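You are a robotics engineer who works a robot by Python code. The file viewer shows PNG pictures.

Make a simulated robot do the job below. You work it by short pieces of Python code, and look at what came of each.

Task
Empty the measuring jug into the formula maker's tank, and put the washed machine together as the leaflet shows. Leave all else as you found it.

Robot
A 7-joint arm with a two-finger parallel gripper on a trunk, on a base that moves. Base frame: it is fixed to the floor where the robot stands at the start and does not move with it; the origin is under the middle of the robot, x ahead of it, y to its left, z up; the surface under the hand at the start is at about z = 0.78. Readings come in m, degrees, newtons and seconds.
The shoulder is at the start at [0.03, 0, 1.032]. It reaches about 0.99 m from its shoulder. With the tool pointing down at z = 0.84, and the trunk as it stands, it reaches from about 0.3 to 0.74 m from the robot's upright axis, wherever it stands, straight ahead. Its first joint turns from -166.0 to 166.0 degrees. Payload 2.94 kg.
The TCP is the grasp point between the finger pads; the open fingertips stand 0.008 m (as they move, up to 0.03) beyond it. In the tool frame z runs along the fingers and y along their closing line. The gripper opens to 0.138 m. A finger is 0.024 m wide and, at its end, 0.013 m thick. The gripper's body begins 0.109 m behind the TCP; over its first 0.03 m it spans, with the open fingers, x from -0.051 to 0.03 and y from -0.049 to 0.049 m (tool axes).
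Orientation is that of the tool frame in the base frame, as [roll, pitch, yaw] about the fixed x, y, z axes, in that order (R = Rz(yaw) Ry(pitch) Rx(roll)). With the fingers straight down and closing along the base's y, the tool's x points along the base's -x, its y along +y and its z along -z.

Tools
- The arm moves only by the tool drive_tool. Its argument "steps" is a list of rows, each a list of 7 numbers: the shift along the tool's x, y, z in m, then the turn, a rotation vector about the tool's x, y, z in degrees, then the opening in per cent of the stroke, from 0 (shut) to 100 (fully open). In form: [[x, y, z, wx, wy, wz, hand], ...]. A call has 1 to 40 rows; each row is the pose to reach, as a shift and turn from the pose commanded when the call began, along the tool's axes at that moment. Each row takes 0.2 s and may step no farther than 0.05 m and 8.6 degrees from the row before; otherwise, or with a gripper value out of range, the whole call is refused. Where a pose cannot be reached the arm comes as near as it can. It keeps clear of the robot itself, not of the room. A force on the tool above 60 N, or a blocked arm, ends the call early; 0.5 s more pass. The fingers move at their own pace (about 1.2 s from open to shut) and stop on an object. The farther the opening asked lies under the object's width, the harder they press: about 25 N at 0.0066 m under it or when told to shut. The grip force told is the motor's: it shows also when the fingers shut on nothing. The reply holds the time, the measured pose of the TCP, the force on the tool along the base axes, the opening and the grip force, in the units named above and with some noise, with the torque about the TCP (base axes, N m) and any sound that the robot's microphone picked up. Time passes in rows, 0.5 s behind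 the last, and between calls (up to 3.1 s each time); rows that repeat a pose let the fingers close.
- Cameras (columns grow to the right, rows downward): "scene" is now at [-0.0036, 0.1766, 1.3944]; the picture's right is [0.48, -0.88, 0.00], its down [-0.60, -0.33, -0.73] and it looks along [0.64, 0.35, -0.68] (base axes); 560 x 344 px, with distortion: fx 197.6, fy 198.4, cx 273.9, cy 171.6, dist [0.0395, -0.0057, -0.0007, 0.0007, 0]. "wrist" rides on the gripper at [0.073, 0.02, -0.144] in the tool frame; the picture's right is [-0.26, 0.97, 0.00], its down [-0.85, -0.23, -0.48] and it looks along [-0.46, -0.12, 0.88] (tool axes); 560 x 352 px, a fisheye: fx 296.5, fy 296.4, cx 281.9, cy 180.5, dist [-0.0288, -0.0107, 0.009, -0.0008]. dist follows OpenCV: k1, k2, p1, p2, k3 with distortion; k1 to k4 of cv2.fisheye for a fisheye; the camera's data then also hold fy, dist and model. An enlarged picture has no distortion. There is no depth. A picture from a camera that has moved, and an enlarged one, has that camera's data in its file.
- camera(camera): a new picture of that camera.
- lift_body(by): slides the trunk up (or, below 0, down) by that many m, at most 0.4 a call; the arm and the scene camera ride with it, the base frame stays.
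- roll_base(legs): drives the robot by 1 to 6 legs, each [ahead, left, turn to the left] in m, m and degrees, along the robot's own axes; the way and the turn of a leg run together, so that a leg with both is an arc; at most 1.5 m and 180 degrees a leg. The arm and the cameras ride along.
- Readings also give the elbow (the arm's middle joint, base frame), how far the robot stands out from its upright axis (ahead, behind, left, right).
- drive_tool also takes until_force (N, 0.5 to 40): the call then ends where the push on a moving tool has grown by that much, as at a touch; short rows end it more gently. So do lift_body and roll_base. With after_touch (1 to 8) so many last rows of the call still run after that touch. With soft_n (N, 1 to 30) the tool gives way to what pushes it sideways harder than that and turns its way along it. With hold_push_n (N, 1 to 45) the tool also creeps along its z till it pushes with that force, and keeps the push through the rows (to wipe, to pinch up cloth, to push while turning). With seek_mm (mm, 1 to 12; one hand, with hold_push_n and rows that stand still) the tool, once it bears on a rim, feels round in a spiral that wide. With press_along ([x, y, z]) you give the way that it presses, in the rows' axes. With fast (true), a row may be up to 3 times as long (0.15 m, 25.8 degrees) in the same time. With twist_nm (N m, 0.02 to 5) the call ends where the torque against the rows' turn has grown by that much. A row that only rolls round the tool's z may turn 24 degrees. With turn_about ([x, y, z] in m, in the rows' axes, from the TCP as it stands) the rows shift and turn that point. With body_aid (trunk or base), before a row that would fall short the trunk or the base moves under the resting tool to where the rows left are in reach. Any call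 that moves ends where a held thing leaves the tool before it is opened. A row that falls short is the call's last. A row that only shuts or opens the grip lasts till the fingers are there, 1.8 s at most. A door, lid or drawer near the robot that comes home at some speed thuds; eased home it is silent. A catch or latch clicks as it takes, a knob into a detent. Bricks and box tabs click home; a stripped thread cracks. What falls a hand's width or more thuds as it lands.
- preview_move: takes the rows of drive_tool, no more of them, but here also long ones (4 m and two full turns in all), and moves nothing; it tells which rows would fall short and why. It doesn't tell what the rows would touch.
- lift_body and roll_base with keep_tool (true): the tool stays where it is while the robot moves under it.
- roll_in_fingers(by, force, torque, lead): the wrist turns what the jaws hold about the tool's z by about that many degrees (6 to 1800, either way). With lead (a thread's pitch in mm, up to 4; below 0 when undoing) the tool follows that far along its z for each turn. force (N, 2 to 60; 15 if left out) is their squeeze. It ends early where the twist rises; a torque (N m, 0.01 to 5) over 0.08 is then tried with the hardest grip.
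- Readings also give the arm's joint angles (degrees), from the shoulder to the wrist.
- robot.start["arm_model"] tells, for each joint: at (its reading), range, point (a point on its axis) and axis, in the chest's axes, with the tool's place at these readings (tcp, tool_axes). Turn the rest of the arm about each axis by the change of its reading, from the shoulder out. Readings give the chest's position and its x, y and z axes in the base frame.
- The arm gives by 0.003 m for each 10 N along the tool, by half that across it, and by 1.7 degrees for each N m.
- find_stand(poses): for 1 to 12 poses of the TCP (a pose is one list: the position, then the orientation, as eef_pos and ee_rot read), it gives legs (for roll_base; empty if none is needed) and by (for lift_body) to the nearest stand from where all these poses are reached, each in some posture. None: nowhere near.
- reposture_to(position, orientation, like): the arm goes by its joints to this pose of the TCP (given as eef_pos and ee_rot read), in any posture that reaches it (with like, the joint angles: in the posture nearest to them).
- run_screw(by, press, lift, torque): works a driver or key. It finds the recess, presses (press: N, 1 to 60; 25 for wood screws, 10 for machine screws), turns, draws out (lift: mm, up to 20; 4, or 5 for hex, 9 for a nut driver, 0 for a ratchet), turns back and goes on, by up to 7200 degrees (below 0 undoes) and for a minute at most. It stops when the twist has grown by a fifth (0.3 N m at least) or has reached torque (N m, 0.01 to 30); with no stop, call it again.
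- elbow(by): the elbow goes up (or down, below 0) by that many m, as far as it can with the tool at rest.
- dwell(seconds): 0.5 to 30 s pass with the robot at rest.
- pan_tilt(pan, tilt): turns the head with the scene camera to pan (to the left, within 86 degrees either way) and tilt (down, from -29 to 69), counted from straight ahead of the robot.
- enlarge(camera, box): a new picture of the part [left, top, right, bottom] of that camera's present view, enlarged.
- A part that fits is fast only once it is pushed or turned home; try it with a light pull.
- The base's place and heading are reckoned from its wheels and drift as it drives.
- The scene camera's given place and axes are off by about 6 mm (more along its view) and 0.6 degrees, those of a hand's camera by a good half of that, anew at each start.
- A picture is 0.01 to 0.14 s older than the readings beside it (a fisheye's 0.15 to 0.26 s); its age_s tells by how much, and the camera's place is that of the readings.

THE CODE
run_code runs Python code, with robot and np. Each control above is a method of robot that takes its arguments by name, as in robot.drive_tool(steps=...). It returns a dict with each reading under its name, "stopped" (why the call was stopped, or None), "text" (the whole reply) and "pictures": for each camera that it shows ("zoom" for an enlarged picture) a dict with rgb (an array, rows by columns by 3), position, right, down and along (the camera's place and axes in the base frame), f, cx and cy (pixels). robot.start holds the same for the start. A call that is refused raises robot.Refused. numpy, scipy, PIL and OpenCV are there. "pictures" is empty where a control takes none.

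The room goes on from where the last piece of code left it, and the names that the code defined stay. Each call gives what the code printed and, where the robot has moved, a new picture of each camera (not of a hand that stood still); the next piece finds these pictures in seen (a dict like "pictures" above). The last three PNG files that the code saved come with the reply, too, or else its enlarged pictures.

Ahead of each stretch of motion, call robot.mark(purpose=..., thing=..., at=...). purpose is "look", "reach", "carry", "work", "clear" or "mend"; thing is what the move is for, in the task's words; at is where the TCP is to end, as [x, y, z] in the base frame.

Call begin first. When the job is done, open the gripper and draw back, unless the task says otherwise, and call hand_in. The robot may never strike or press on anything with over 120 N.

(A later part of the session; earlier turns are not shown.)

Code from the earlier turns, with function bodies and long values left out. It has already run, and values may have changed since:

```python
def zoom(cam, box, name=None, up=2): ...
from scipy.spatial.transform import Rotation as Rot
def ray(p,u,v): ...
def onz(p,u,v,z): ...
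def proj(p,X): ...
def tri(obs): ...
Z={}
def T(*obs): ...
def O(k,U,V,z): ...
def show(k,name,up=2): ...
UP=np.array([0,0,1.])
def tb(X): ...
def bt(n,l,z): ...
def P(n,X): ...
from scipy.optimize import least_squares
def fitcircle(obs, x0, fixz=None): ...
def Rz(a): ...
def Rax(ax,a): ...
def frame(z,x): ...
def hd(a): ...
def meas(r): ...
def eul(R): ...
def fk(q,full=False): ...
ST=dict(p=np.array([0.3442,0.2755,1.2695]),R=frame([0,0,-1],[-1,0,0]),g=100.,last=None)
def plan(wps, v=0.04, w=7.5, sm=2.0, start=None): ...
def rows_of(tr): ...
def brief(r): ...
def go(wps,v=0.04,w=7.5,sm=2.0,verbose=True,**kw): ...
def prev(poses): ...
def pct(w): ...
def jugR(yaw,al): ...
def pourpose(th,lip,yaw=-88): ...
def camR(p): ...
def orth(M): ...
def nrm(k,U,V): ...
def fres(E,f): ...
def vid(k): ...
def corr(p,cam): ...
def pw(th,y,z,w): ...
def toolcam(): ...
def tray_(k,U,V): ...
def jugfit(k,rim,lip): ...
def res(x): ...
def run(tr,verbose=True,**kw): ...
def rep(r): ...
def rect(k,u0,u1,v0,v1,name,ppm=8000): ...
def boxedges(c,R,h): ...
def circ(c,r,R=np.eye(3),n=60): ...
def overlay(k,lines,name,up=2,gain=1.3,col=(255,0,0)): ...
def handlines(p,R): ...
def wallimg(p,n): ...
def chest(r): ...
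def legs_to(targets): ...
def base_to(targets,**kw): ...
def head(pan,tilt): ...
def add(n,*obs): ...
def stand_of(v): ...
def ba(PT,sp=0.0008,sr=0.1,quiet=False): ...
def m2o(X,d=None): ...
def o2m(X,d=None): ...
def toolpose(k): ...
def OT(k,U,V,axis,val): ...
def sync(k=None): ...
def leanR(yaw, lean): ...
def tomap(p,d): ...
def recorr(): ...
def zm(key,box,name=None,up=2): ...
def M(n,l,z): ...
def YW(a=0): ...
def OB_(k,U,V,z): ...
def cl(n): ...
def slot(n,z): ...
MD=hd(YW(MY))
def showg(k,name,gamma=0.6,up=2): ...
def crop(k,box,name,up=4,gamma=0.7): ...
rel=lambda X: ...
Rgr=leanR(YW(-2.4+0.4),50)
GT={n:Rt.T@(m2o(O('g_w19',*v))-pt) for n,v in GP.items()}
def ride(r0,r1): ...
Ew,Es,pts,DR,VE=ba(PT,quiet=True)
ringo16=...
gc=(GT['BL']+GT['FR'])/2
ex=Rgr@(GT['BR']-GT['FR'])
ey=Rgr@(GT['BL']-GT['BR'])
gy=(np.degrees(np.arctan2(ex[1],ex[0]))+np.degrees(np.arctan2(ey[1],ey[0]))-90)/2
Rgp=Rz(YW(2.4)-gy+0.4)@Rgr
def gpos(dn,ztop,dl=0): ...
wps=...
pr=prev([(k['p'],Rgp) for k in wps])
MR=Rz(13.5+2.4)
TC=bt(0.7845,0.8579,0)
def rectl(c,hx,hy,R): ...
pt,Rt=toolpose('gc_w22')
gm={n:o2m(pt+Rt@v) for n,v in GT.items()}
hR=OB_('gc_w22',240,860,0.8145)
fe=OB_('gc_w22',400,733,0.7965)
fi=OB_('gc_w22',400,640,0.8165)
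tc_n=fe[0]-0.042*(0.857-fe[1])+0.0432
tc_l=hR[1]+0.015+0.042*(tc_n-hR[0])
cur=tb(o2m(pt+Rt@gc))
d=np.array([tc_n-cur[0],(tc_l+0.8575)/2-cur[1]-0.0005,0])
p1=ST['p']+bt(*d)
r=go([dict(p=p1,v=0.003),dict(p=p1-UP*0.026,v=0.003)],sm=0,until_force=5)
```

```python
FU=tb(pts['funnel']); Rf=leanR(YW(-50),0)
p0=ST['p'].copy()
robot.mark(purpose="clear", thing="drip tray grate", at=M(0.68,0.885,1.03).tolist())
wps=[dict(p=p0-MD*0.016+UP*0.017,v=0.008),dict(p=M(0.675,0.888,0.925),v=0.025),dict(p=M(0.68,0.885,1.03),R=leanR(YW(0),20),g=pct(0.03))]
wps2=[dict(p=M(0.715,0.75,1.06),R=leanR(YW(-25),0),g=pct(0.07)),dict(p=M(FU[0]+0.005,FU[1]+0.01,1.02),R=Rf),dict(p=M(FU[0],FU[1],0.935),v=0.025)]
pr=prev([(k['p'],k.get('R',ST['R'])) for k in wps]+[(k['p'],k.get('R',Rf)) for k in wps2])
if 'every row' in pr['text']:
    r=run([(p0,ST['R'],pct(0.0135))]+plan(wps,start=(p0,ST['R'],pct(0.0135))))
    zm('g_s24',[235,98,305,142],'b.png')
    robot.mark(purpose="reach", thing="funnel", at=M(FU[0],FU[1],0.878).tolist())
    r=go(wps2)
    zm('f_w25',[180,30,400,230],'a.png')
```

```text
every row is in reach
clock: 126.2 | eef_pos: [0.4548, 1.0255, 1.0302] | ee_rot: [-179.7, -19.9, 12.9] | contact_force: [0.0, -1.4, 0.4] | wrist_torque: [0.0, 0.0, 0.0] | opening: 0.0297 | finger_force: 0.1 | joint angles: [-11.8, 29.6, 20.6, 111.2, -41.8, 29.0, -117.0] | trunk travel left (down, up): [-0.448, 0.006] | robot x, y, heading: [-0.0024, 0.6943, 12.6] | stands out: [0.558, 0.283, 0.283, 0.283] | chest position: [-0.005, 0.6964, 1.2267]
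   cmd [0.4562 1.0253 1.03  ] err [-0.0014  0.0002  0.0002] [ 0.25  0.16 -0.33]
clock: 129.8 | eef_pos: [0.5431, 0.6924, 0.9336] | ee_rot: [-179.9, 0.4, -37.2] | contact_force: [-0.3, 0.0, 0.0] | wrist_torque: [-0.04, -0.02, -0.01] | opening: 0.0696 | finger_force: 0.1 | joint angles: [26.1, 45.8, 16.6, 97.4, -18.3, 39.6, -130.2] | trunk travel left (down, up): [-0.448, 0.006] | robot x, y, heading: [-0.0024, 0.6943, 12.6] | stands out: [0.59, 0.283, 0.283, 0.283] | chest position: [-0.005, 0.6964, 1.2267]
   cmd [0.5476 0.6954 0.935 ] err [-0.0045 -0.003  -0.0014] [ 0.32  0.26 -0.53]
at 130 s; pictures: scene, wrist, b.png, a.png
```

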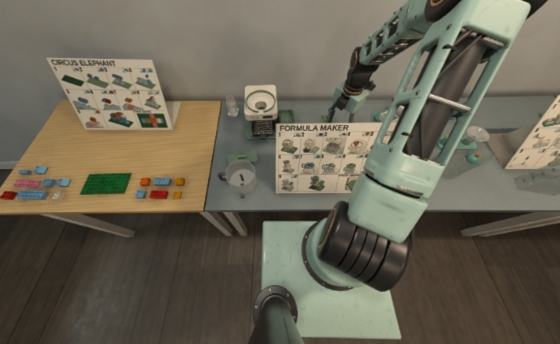

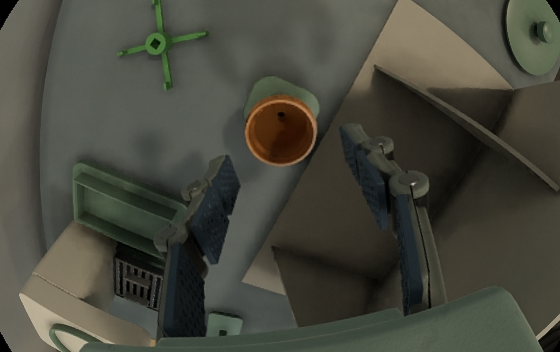

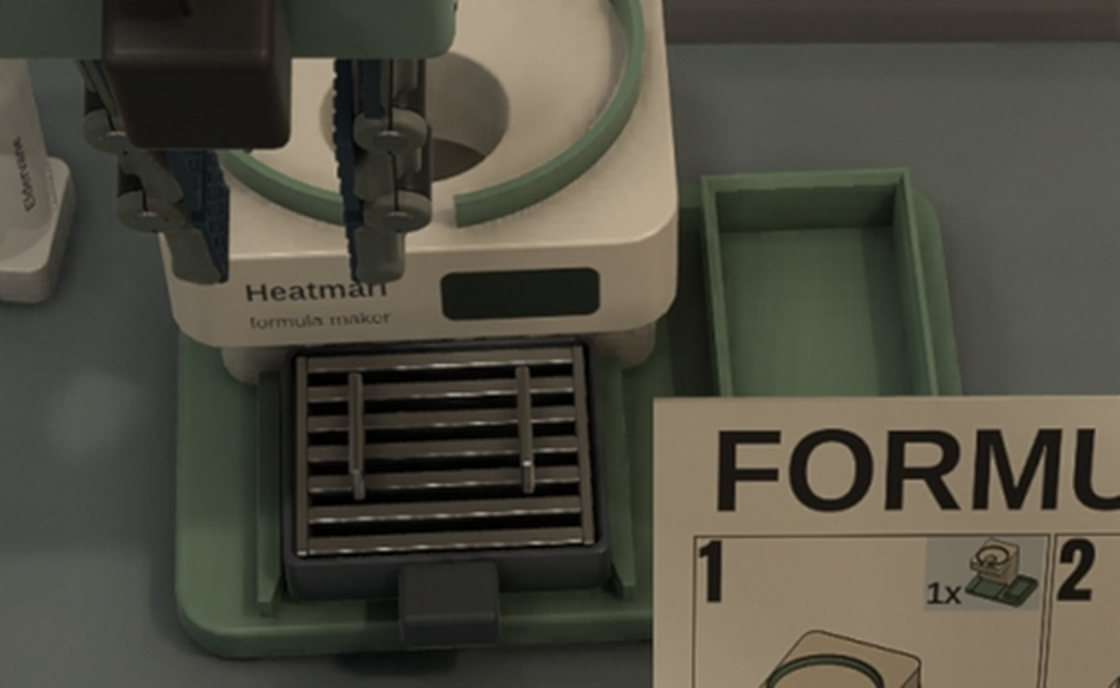

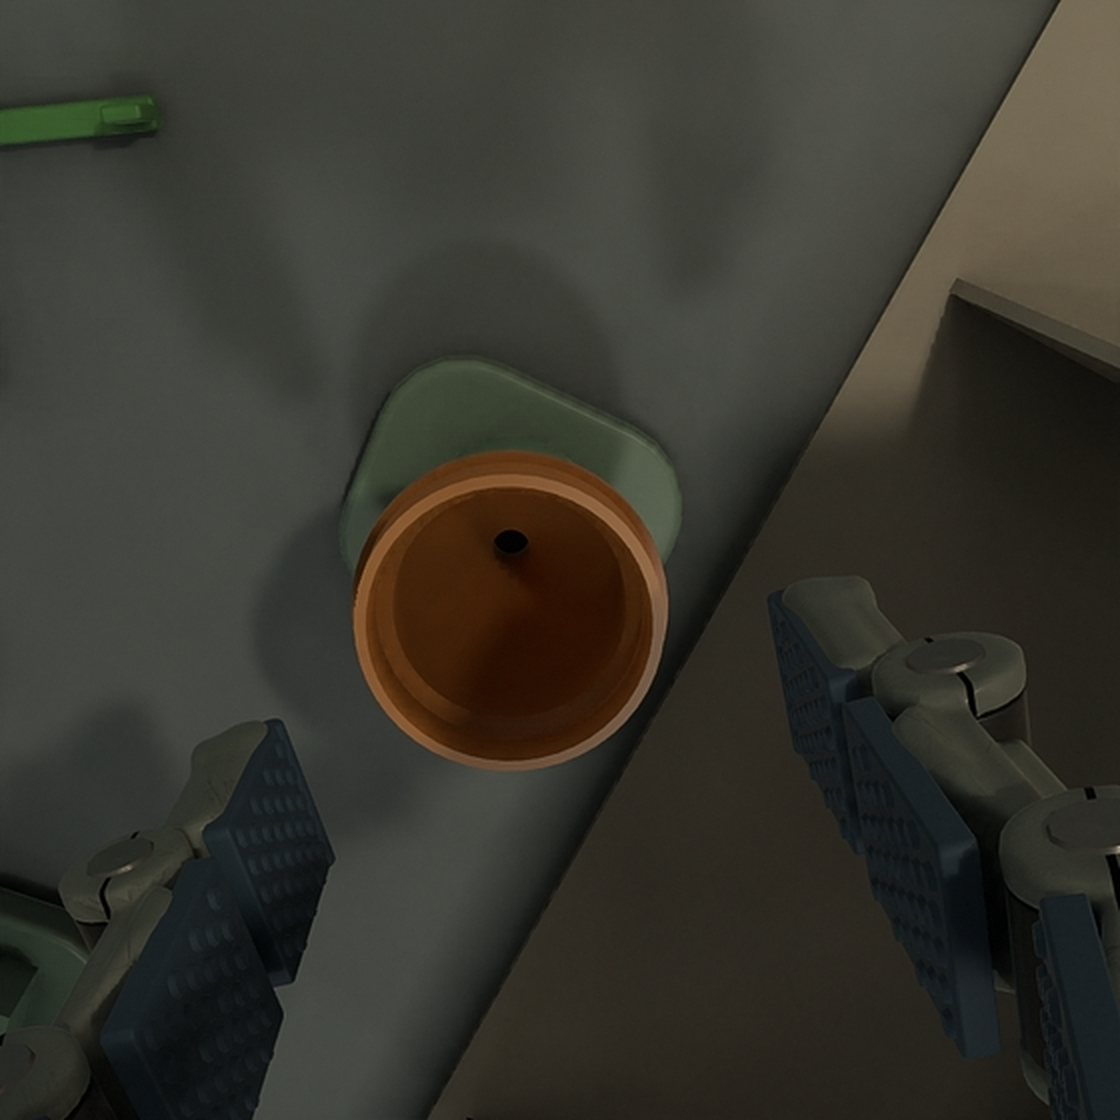

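```python
ST['R']=Rot.from_rotvec([0.16,0.14,-0.4],degrees=True).as_matrix()@ST['R']; ST['p']=ST['p']+np.array([-0.0035,-0.0015,-0.0015])
def filt(r,gp=0.3,gr=0.3):
    if np.linalg.norm(np.array(r['contact_force'])[:2])>2.5 or r['contact_force'][2]>2 or r['stopped']: return
    pm,Rm=meas(r); ST['p']=ST['p']+gp*(pm-ST['p']); ST['R']=Rot.from_rotvec(gr*Rot.from_matrix(Rm@ST['R'].T).as_rotvec()).as_matrix()@ST['R']
def go(wps,v=0.04,w=7.5,sm=2.0,verbose=True,**kw):
    r=run(plan(wps,v,w,sm),verbose,**kw)
    if not kw: filt(r,0.25,0.25)
    return r
f25=('f_w25',[(353,622),(510,474),(669,625),(515,772),(398,517),(622,516),(400,730),(625,728)])
f16=('sf_w16',[(467,745),(585,655),(752,780),(640,870),(505,677),(690,690),(520,832),(725,838)])
f7=('fun_w7',[(535,648),(615,595),(714,655),(635,707)])
x,e=fitcircle([f25,f16,f7],[.547,.69,.858,.026]); print(tb(x[:3]),x[3],e)
xf,e=fitcircle([f25],[.547,.69,.858,.026],x[2]); print(tb(xf[:3]),xf[3],e)
fl=[('fun_w4',[(611,447),(640,423),(700,406),(750,407),(779,422)]),('fun_w7',[(545,595),(580,567),(630,558),(690,577),(726,625)]),('sf_w16',[(433,770),(450,718),(480,852),(560,885),(640,888)]),('f_w25',[(510,450),(420,478),(600,478)])]
y,e=fitcircle(fl,[.547,.69,.846,.028]); print('flange',tb(y[:3]),y[3],e)
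print('spout',OB_('f_w25',511,542,0.79),OB_('f_w25',511,542,0.80))
print('tips',OT('f_w25',282,719,0,0.0114),OT('f_w25',767,600,0,0.0114))
zm('stir_w25',[110,0,215,95],'a.png')
overlay('fun_w4',[circ([x[0],x[1],z],r) for z,r in [(x[2],x[3]),(y[2],y[3]),(.833,.0235),(.82,.017),(.785,.018)]],'b.png')
```

```text
[0.6919 0.5446 0.8594] 0.027627705193096836 0.00111
[0.6906 0.5458 0.8594] 0.02788698154887711 0.00015
flange [0.693  0.5447 0.8439] 0.02731472692894853 0.00137
spout [0.6896 0.549  0.79  ] [0.6907 0.5465 0.8   ]
tips [ 0.0114 -0.0352  0.0275] [0.0114 0.0346 0.0257]
at 130 s; pictures: a.png, b.png
```

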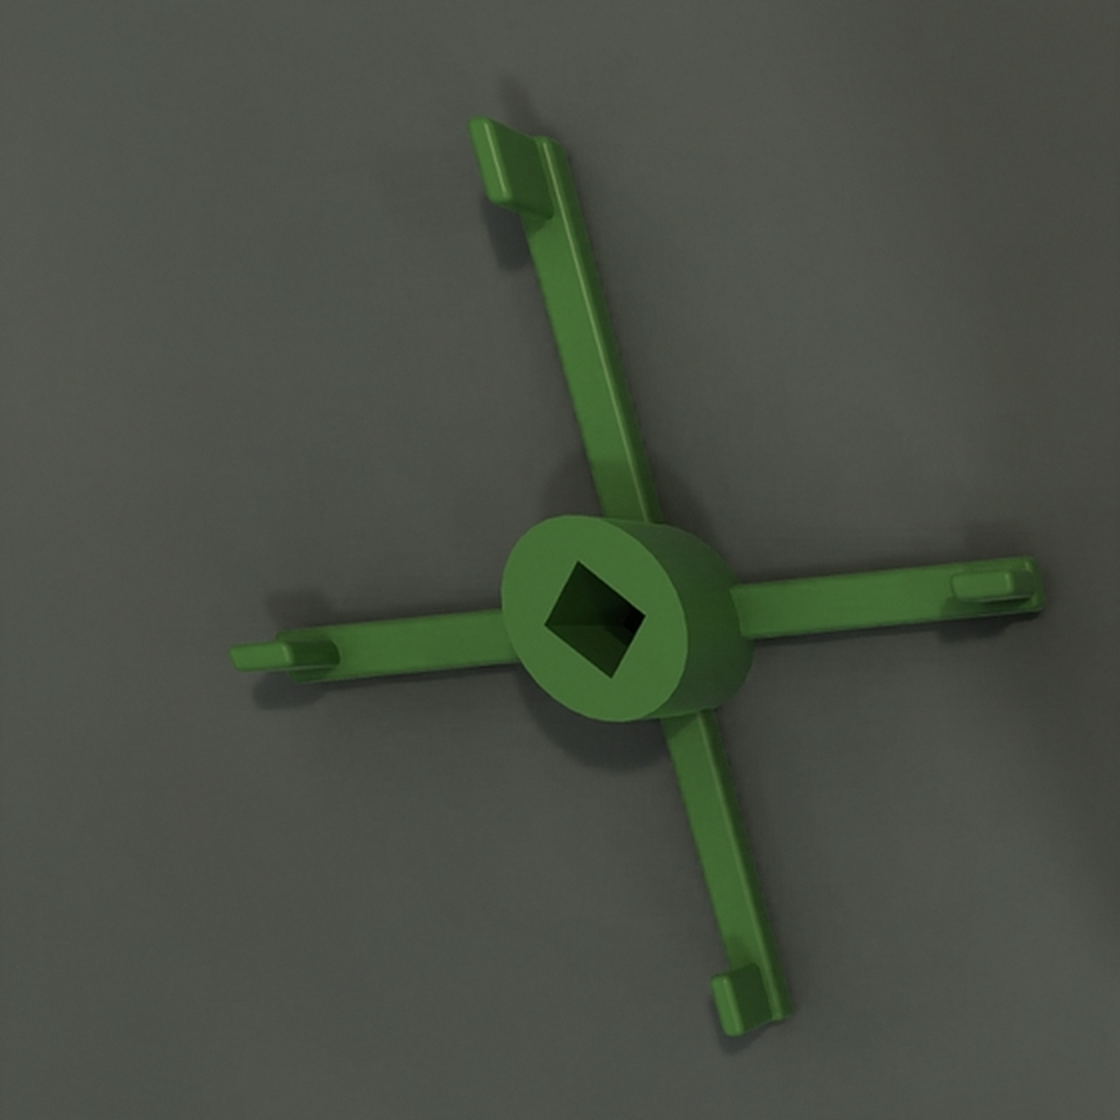

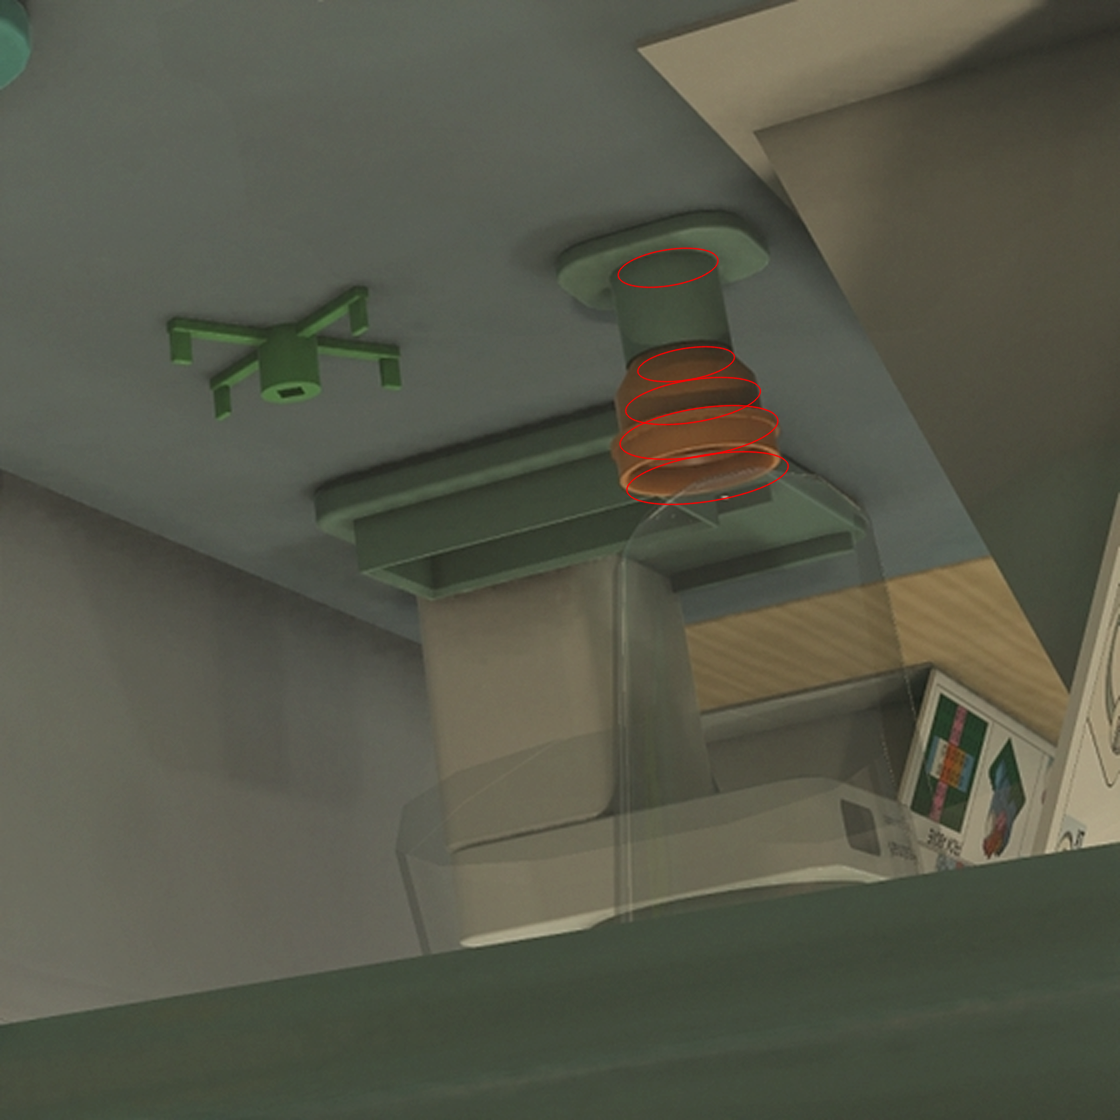

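```python
xf,e=fitcircle([f25],[.547,.69,.858,.026],0.858)
pf=m2o([xf[0],xf[1],0.877])+Rf[:,0]*0.003
r=run(plan([dict(p=pf,R=Rf,v=0.014)],sm=1.5)+[(pf,Rf,pct(0.045))])
zm('f_w26',[200,70,380,240],'a.png')
HO=np.array([0.7855,0.858,0.949])
Rh=leanR(YW(0),0)
if 0.052<r['opening']<0.060:
    robot.mark(purpose="carry", thing="funnel", at=M(HO[0]+0.003,HO[1],0.982).tolist())
    r=go([dict(p=pf+UP*0.05,v=0.015),dict(p=M(0.715,0.58,1.03),v=0.035),dict(p=M(0.765,0.74,1.085),R=leanR(YW(-15),0)),dict(p=M(HO[0]+0.003,HO[1],1.075),R=Rh,v=0.03),dict(p=M(HO[0]+0.003,HO[1],1.045),v=0.015)])
    zm('f_w27',[170,0,410,240],'b.png')
    zm('f_s27',[230,60,300,125],'c.png')
```

```text
clock: 131.9 | eef_pos: [0.5472, 0.6965, 0.8786] | ee_rot: [-179.9, -0.2, -36.6] | contact_force: [0.0, 0.4, 2.7] | wrist_torque: [0.02, 0.0, 0.01] | opening: 0.0543 | finger_force: 22.0 | joint angles: [23.3, 52.3, 13.5, 95.7, -19.3, 34.2, -129.4] | trunk travel left (down, up): [-0.448, 0.006] | robot x, y, heading: [-0.0024, 0.6943, 12.6] | stands out: [0.593, 0.283, 0.283, 0.283] | chest position: [-0.0053, 0.6965, 1.2266]
   cmd [0.5468 0.6963 0.877 ] err [0.0004 0.0002 0.0016] [-0.04 -0.22  0.07]
clock: 136.3 | eef_pos: [0.5686, 1.0246, 1.0455] | ee_rot: [-179.9, 0.0, 13.1] | contact_force: [-0.3, 0.5, 0.0] | wrist_torque: [0.0, 0.03, 0.02] | opening: 0.0543 | finger_force: 21.6 | joint angles: [-2.2, 53.8, 30.7, 64.1, -26.2, 68.4, -148.7] | trunk travel left (down, up): [-0.448, 0.006] | robot x, y, heading: [-0.0024, 0.6943, 12.6] | stands out: [0.728, 0.283, 0.283, 0.283] | chest position: [-0.005, 0.6965, 1.2266]
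   cmd [0.568  1.0241 1.045 ] err [0.0006 0.0005 0.0005] [ 0.1   0.02 -0.23]
at 136 s; pictures: scene, wrist, a.png, b.png, c.png
```

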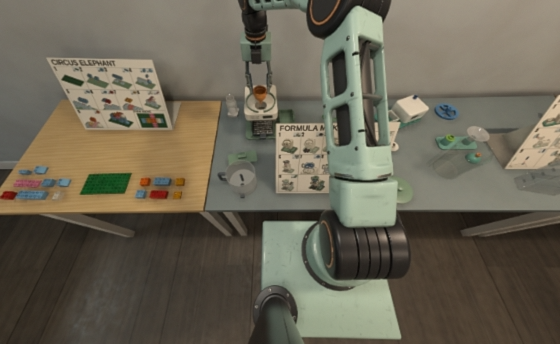

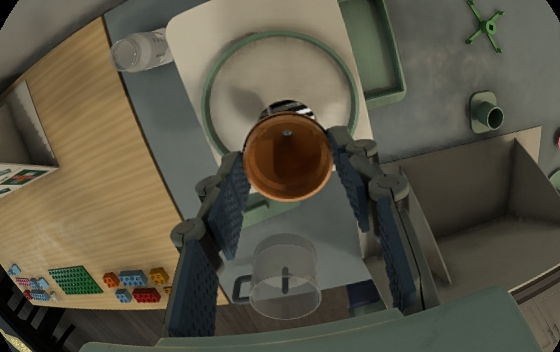

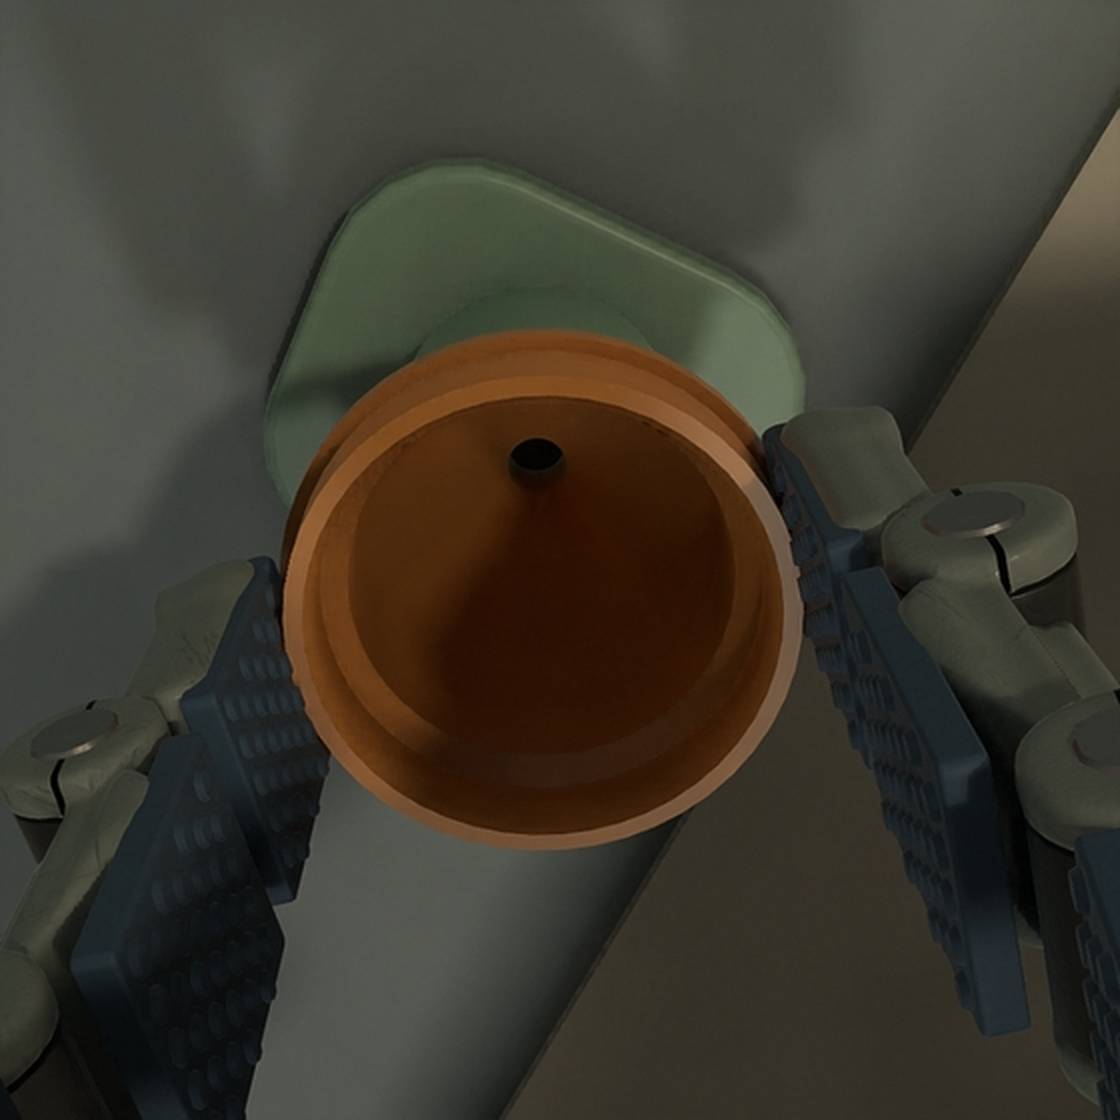

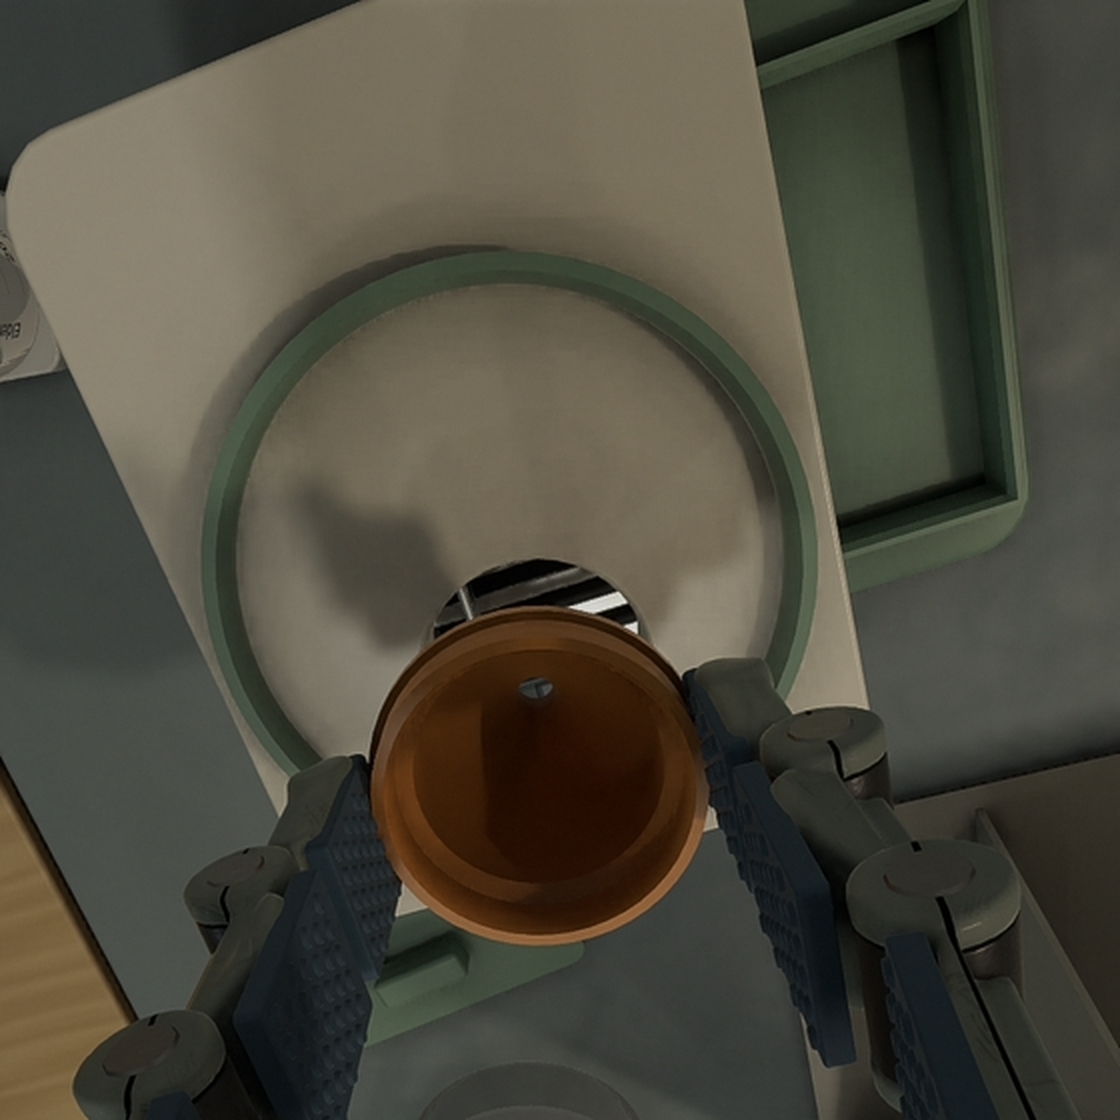

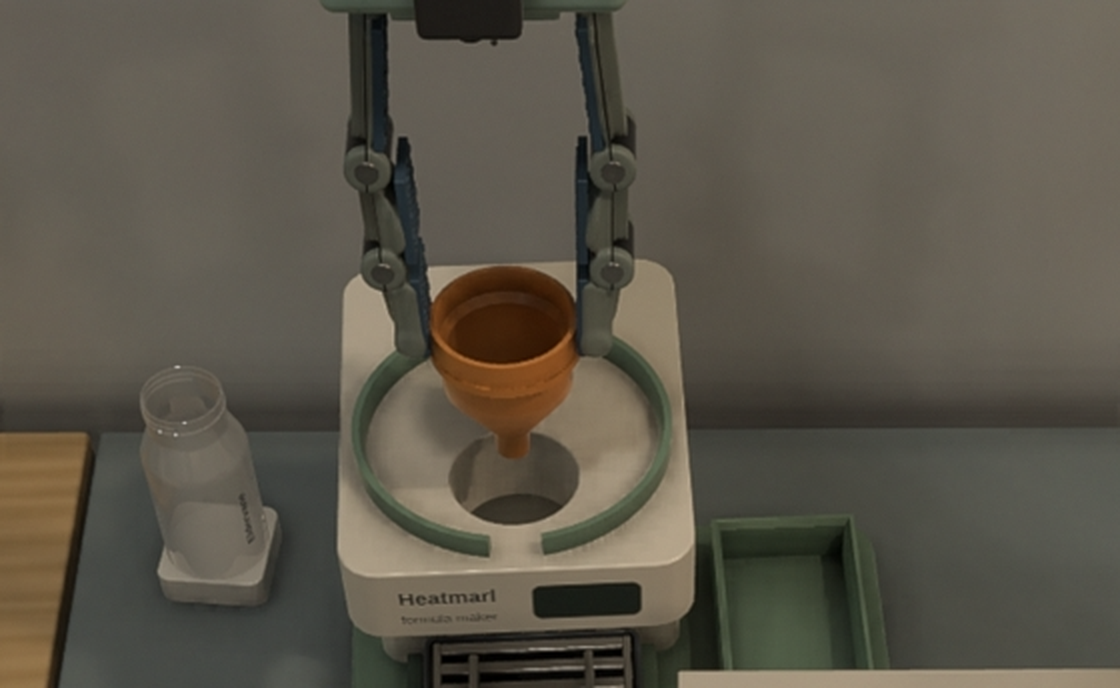

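```python
def fitR(obs,x0,rad):
    rs=[(ray(Z[k],U/2,V/2)) for k,pp in obs for U,V in pp]
    s=least_squares(lambda x:[np.linalg.norm((o+d*(x[2]-o[2])/d[2])[:2]-x[:2])-rad for o,d in rs],x0); return s.x,round(float(np.std(s.fun)),5)
f27=('f_w27',[(371,785),(540,636),(709,790),(542,946),(420,680),(660,680),(425,900),(660,903)])
pt,Rt=toolpose('f_w27'); ztop=pt[2]-0.0205
xf,e=fitcircle([f27],[.564,1.017,ztop,.028],ztop); print('funnel',tb(xf[:3]),xf[3],e,'tcp',tb(o2m(pt)))
ro27=('f_w27',[(201,560),(510,250),(818,560),(285,340),(730,337),(228,700),(285,775),(795,680),(400,268),(620,268)])
ri27=('f_w27',[(237,560),(510,283),(310,365),(262,680),(315,750),(420,297),(600,298)])
h27=('f_w27',[(535,558),(480,573),(590,571),(445,605),(628,602)])
for n,o,z in (('ro',ro27,.959),('ri',ri27,.949),('hole',h27,.949)):
    x,e=fitcircle([o],[.57,1.02,z,.04],z); print(n,tb(x[:3]),x[3],e)
ros=('f_s27',[(351,440),(672,435),(385,365),(635,362),(375,500),(430,530),(488,540),(543,539),(610,518),(655,485)])
fs=('f_s27',[(431,316),(577,316),(504,265),(504,367)]); hs=('f_s27',[(448,478),(580,478),(514,525),(470,443),(555,441)])
for n,o,z in (('ro s',ros,.959),('fun s',fs,ztop),('hole s',hs,.949)):
    x,e=fitcircle([o],[.57,1.02,z,.04],z); print(n,tb(x[:3]),x[3],e)
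x,e=fitcircle([ro27,ros,ringo16],[.57,1.02,.96,.06]); print('ring both',tb(x[:3]),x[3],e)
x,e=fitcircle([f27,fs],[.57,1.02,1.02,.03]); print('funnel both',tb(x[:3]),x[3],e)
zm('cont_w27',[225,225,335,325],'a.png')
```

```text
funnel [0.7881 0.8583 1.0251] 0.027529431241047255 0.0003 tcp [0.7891 0.8584 1.0456]
ro [0.8047 0.86   0.959 ] 0.06441292104986543 0.00039
ri [0.8046 0.8602 0.949 ] 0.05894693435300726 0.00026
hole [0.7851 0.8589 0.949 ] 0.02528766843357383 5e-05
ro s [0.8026 0.8594 0.959 ] 0.06319871154637592 0.00136
fun s [0.7877 0.8576 1.0251] 0.026953939812245618 0.00011
hole s [0.7856 0.8586 0.949 ] 0.026059610898717223 0.00027
ring both [0.8049 0.8596 0.9583] 0.06422467617091136 0.00118
funnel both [0.788  0.8581 1.0249] 0.027361453165444524 0.00046
at 136 s; pictures: a.png
```

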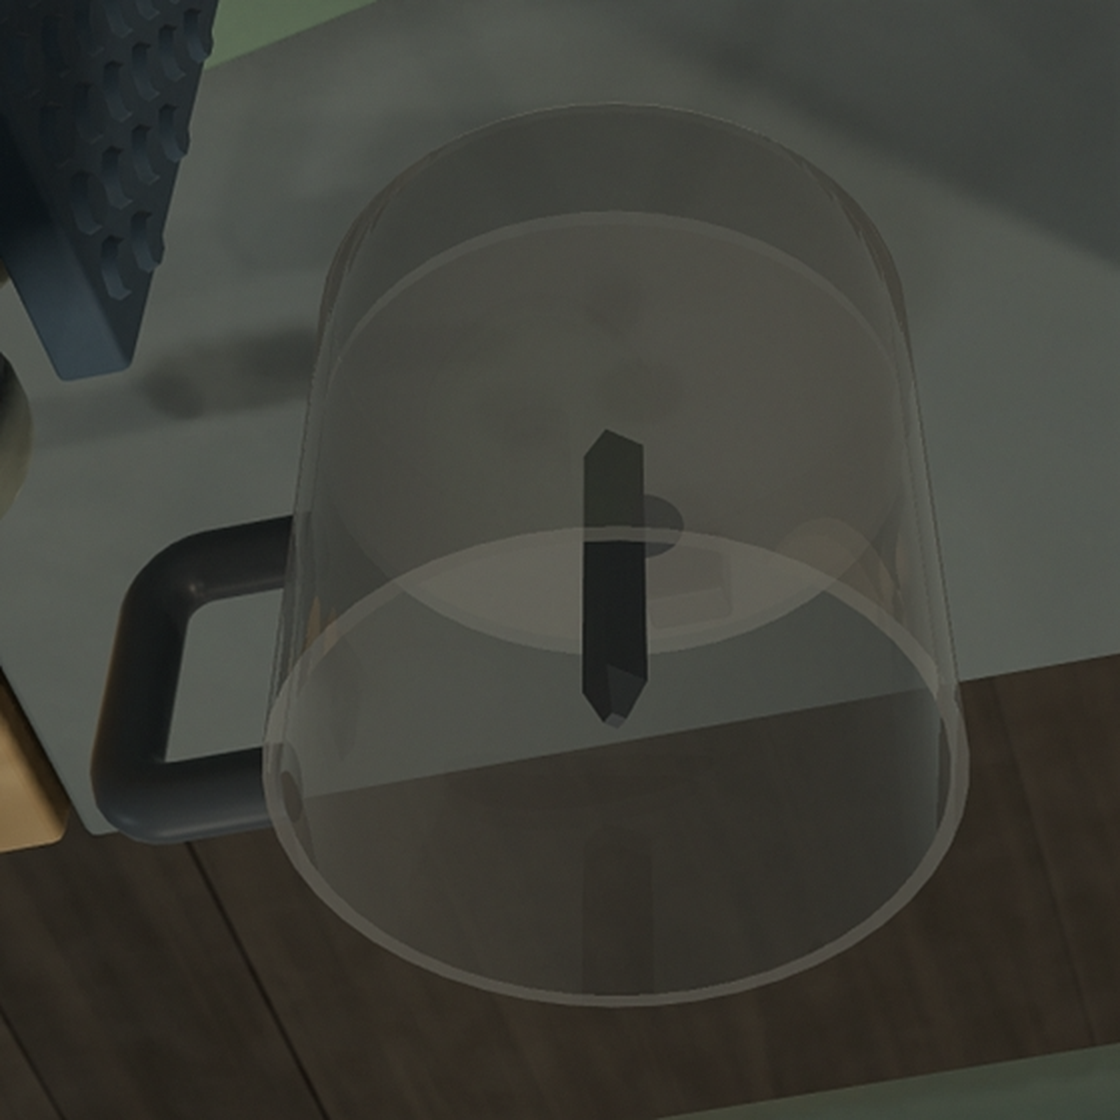

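```python
p1=ST['p']+bt(-0.0024,0.0008,0)
def atz(p,z): return np.array([p[0],p[1],z])
r=go([dict(p=atz(p1,1.035),v=0.005),dict(p=atz(p1,0.99),v=0.005),dict(p=atz(p1,0.975),v=0.002)],sm=0,until_force=8)
print(tb(o2m(meas(r)[0])))
zm('f_w28',[150,0,430,240],'b.png')
zm('f_s28',[235,80,295,120],'c.png')
```

```text
clock: 140.7 | eef_pos: [0.5663, 1.0242, 0.9815] | ee_rot: [-180.0, 0.1, 13.1] | contact_force: [-1.8, 0.1, 0.4] | wrist_torque: [-0.05, 0.04, 0.03] | opening: 0.0543 | finger_force: 21.9 | joint angles: [-2.6, 58.1, 29.2, 66.6, -27.8, 62.0, -147.4] | trunk travel left (down, up): [-0.447, 0.006] | robot x, y, heading: [-0.0024, 0.6943, 12.6] | stands out: [0.726, 0.283, 0.283, 0.283] | chest position: [-0.0053, 0.6964, 1.2265] | stopped in row 19: the force on the tool changed by as much as was asked; the commanded pose now lies on the row's line, as far along as the tool got
   cmd [0.5656 1.0244 0.9815] err [ 0.0007 -0.0002  0.    ] [-0.05  0.09 -0.17]
[0.7869 0.8585 0.9815]
at 141 s; pictures: scene, wrist, b.png, c.png
```

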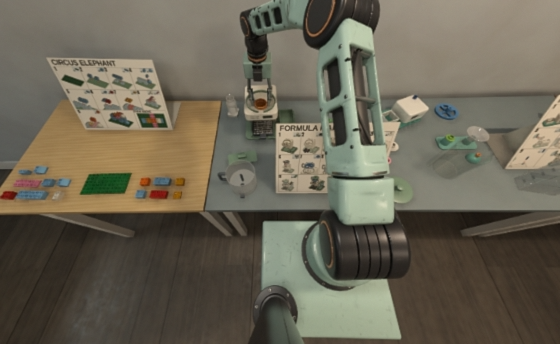

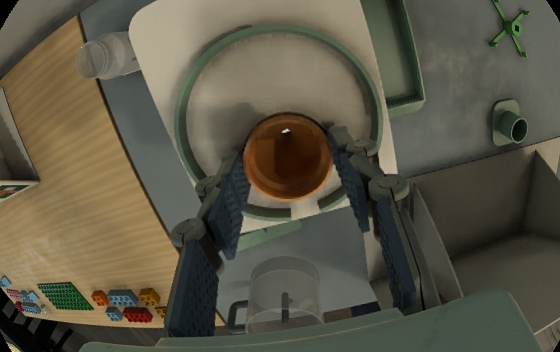

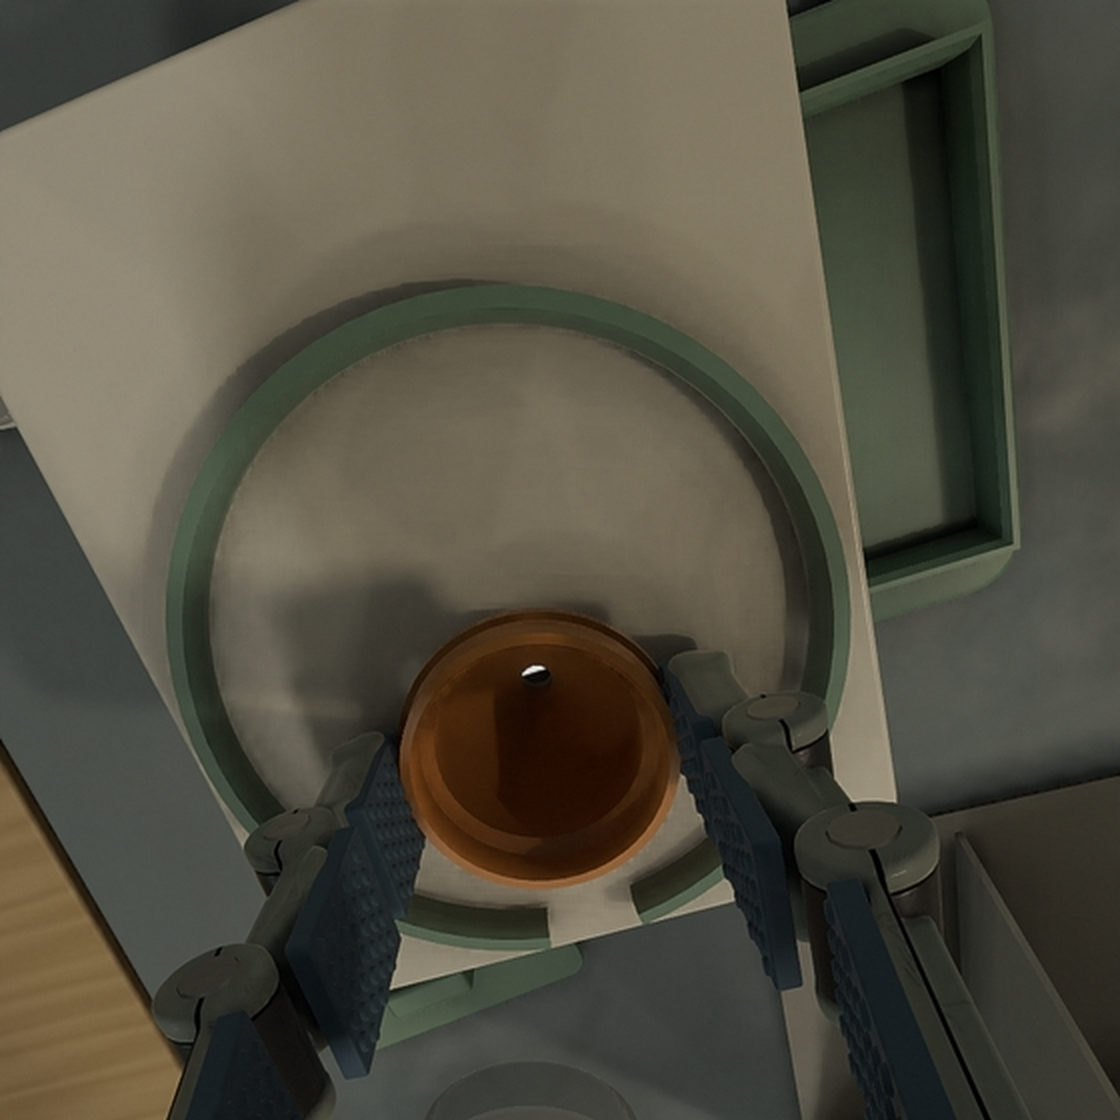

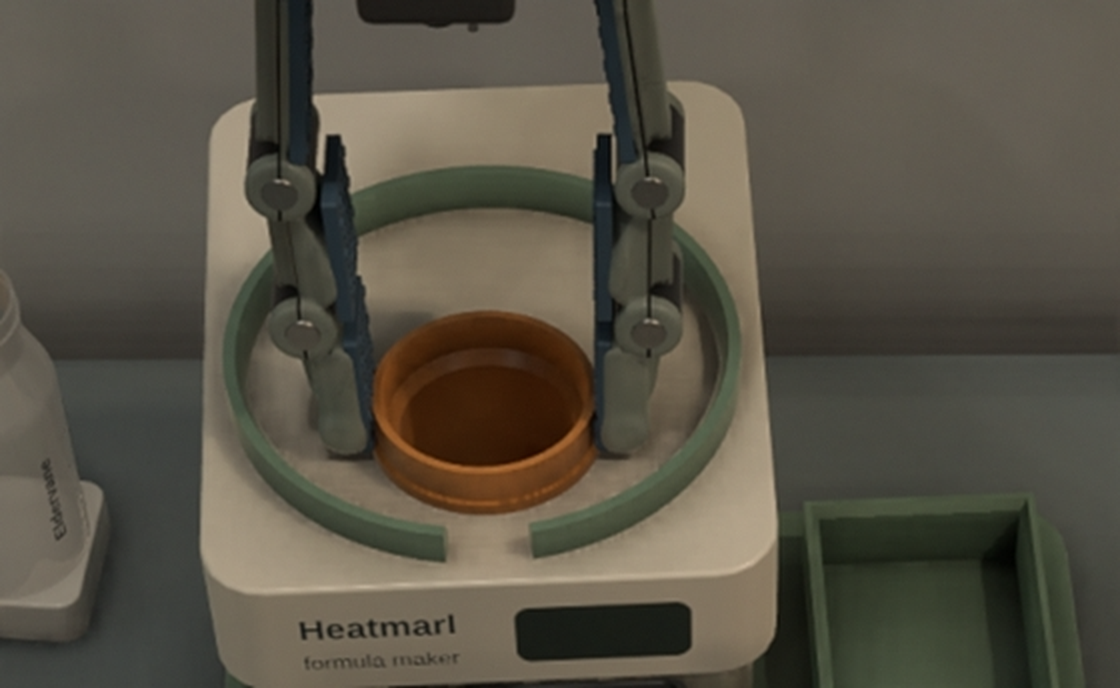

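```python
cf=[('cap_w7',[(122,378),(205,309),(299,390),(218,461)]),('cap_w0',[(258,800),(430,643),(578,745),(400,902)]),('a_w11',[(801,650),(880,575),(899,605),(822,676)]),('jug_s0',[(31,170),(163,172),(97,123)])]
x,e=fitcircle(cf,[.604,.398,.79,.027]); print('cap flange',tb(x[:3]),x[3],e)
CA=tb(pts['cap']); Rc_=leanR(YW(-75),0)
p0=ST['p'].copy()
wps=[dict(p=p0+UP*0.045,v=0.018),dict(p=M(0.775,0.74,1.05),R=leanR(YW(-15),0)),dict(p=M(0.725,0.33,1.02),R=leanR(YW(-68),0),g=pct(0.04),v=0.045),dict(p=M(CA[0]+0.005,CA[1],0.94),R=Rc_),dict(p=M(CA[0],CA[1],0.865),v=0.025)]
pr=prev([(k['p'],k.get('R',ST['R'] if i==0 else Rc_)) for i,k in enumerate(wps)]+[(M(CA[0],CA[1],0.82),Rc_)])
if 'every row' in pr['text']:
    robot.mark(purpose="clear", thing="funnel", at=(p0+UP*0.045).tolist())
    r=run([(p0,ST['R'],pct(0.061))],verbose=False)
    robot.mark(purpose="reach", thing="funnel cover", at=M(CA[0],CA[1],0.822).tolist())
    r=go(wps); print(tb(r['elbow']))
    zm('c_w29',[210,60,370,210],'a.png')
```

```text
cap flange [0.6801 0.2465 0.7882] 0.0280234222108683 0.00071
every row is in reach
clock: 146.3 | eef_pos: [0.6066, 0.4026, 0.8657] | ee_rot: [-179.7, -0.1, -61.4] | contact_force: [-0.2, -0.7, 0.5] | wrist_torque: [-0.01, -0.02, 0.02] | opening: 0.0414 | finger_force: 0.0 | joint angles: [45.9, 71.0, 12.6, 55.6, -14.5, 54.5, -139.1] | trunk travel left (down, up): [-0.447, 0.006] | robot x, y, heading: [-0.0024, 0.6943, 12.6] | stands out: [0.585, 0.283, 0.283, 0.519] | chest position: [-0.005, 0.6965, 1.2266]
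   cmd [0.6039 0.4035 0.865 ] err [ 0.0027 -0.0009  0.0007] [ 0.06 -0.31  0.27]
[0.4346 0.4258 1.3126]
at 146 s; pictures: scene, wrist, a.png
```

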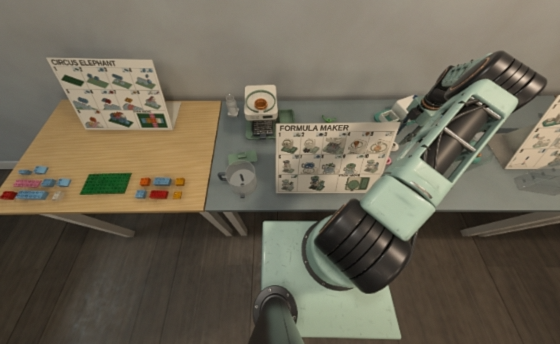

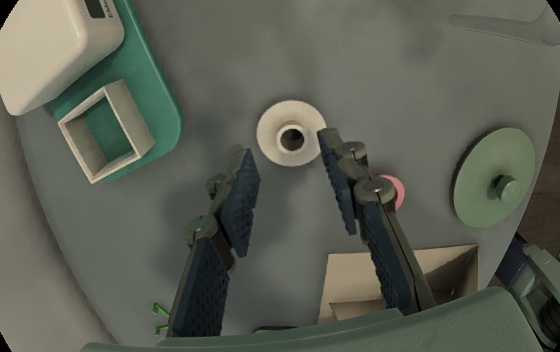

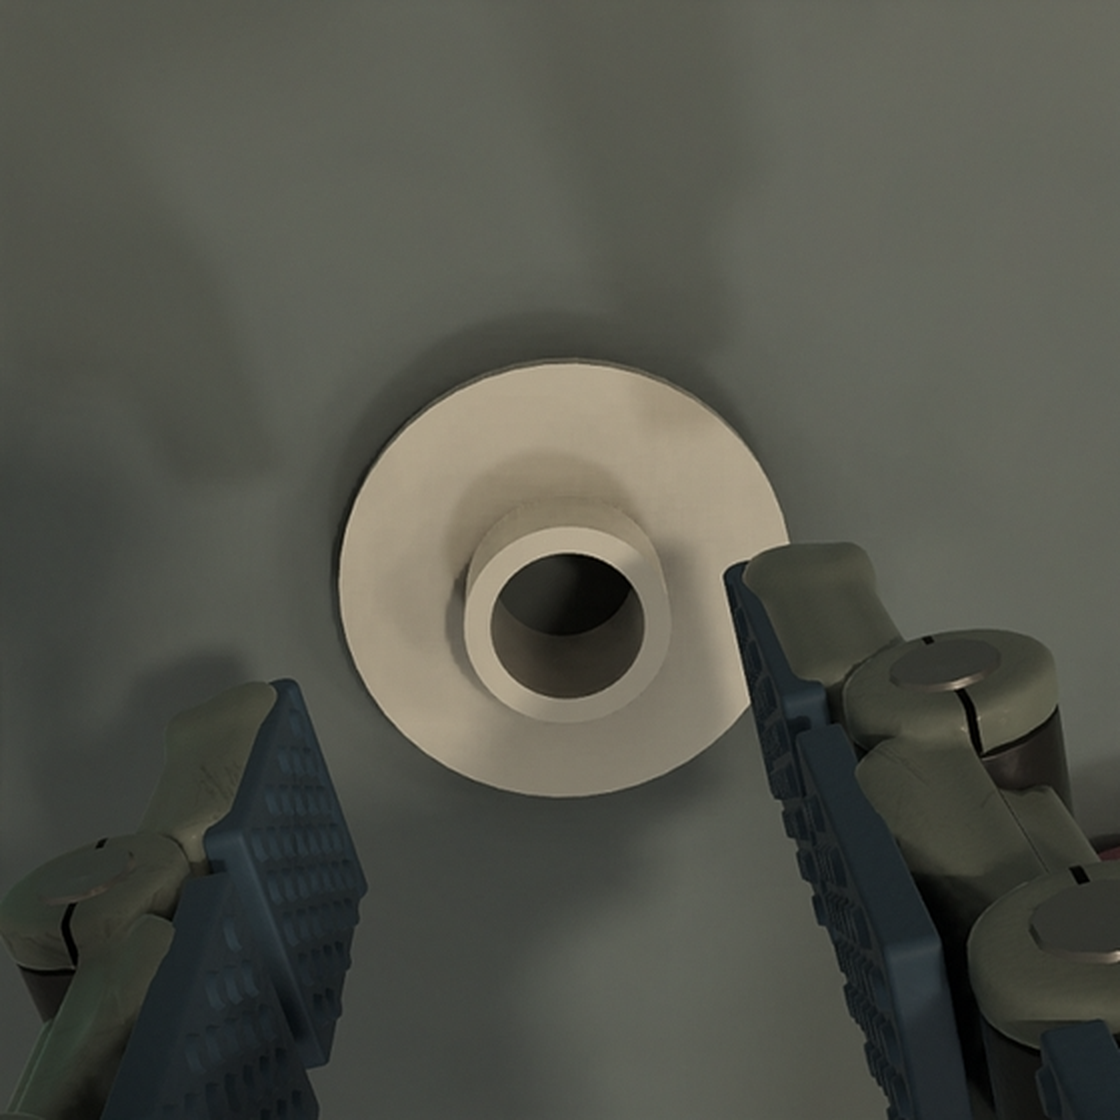

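```python
xc,e=fitcircle([('c_w29',[(464,624),(567,527),(671,626),(568,723)])],[.604,.398,.8013,.012],0.8013); print(tb(xc[:3]),xc[3],e)
x2,e=fitcircle([('c_w29',[(339,580),(565,363),(565,797),(780,510),(405,425),(405,735)])],[.604,.398,.79,.028],0.789); print(tb(x2[:3]),x2[3],e)
pc_=m2o([xc[0],xc[1],0.8215])-0.4*(toolpose('c_w29')[0]-ST['p'])
r=run(plan([dict(p=pc_,R=Rc_,v=0.012)],sm=1.5)+[(pc_,Rc_,pct(0.014))])
zm('c_w30',[210,80,370,230],'a.png',1)
if 0.020<r['opening']<0.028:
    robot.mark(purpose="carry", thing="funnel cover", at=M(0.7855,0.8585,0.996).tolist())
    r=go([dict(p=pc_+UP*0.05,v=0.02),dict(p=M(0.725,0.33,1.02),R=leanR(YW(-66),0)),dict(p=M(0.775,0.72,1.065),R=leanR(YW(-15),0),v=0.045),dict(p=M(0.7855,0.8585,1.05),R=Rh,v=0.03),dict(p=M(0.7855,0.8585,1.018),v=0.012)])
    zm('c_w31',[170,10,410,240],'b.png')
    zm('c_s31',[235,78,295,118],'c.png')
```

```text
[0.6785 0.2463 0.8013] 0.011920372689199404 0.0
[0.6786 0.2462 0.789 ] 0.027372134091128913 0.0001
clock: 148.5 | eef_pos: [0.6022, 0.4014, 0.822] | ee_rot: [180.0, 0.1, -61.7] | contact_force: [0.0, 0.4, 0.3] | wrist_torque: [-0.01, 0.0, 0.01] | opening: 0.0238 | finger_force: 23.3 | joint angles: [45.7, 75.6, 12.1, 53.8, -15.0, 51.8, -138.8] | trunk travel left (down, up): [-0.447, 0.006] | robot x, y, heading: [-0.0024, 0.6943, 12.6] | stands out: [0.581, 0.283, 0.283, 0.518] | chest position: [-0.0049, 0.6965, 1.2266]
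   cmd [0.6014 0.4039 0.8213] err [ 0.0008 -0.0025  0.0007] [ 0.09  0.05 -0.03]
clock: 154.0 | eef_pos: [0.5661, 1.0227, 1.0171] | ee_rot: [-179.9, 0.1, 13.1] | contact_force: [1.0, 0.5, -0.6] | wrist_torque: [0.0, -0.03, -0.01] | opening: 0.0238 | finger_force: 23.3 | joint angles: [-2.0, 55.5, 30.6, 65.9, -27.3, 65.5, -147.8] | trunk travel left (down, up): [-0.447, 0.006] | robot x, y, heading: [-0.0024, 0.6943, 12.6] | stands out: [0.726, 0.283, 0.283, 0.283] | chest position: [-0.0051, 0.6965, 1.2265]
   cmd [0.5649 1.0239 1.018 ] err [ 0.0012 -0.0012 -0.0009] [ 0.07  0.12 -0.23]
at 154 s; pictures: scene, wrist, a.png, b.png, c.png
```

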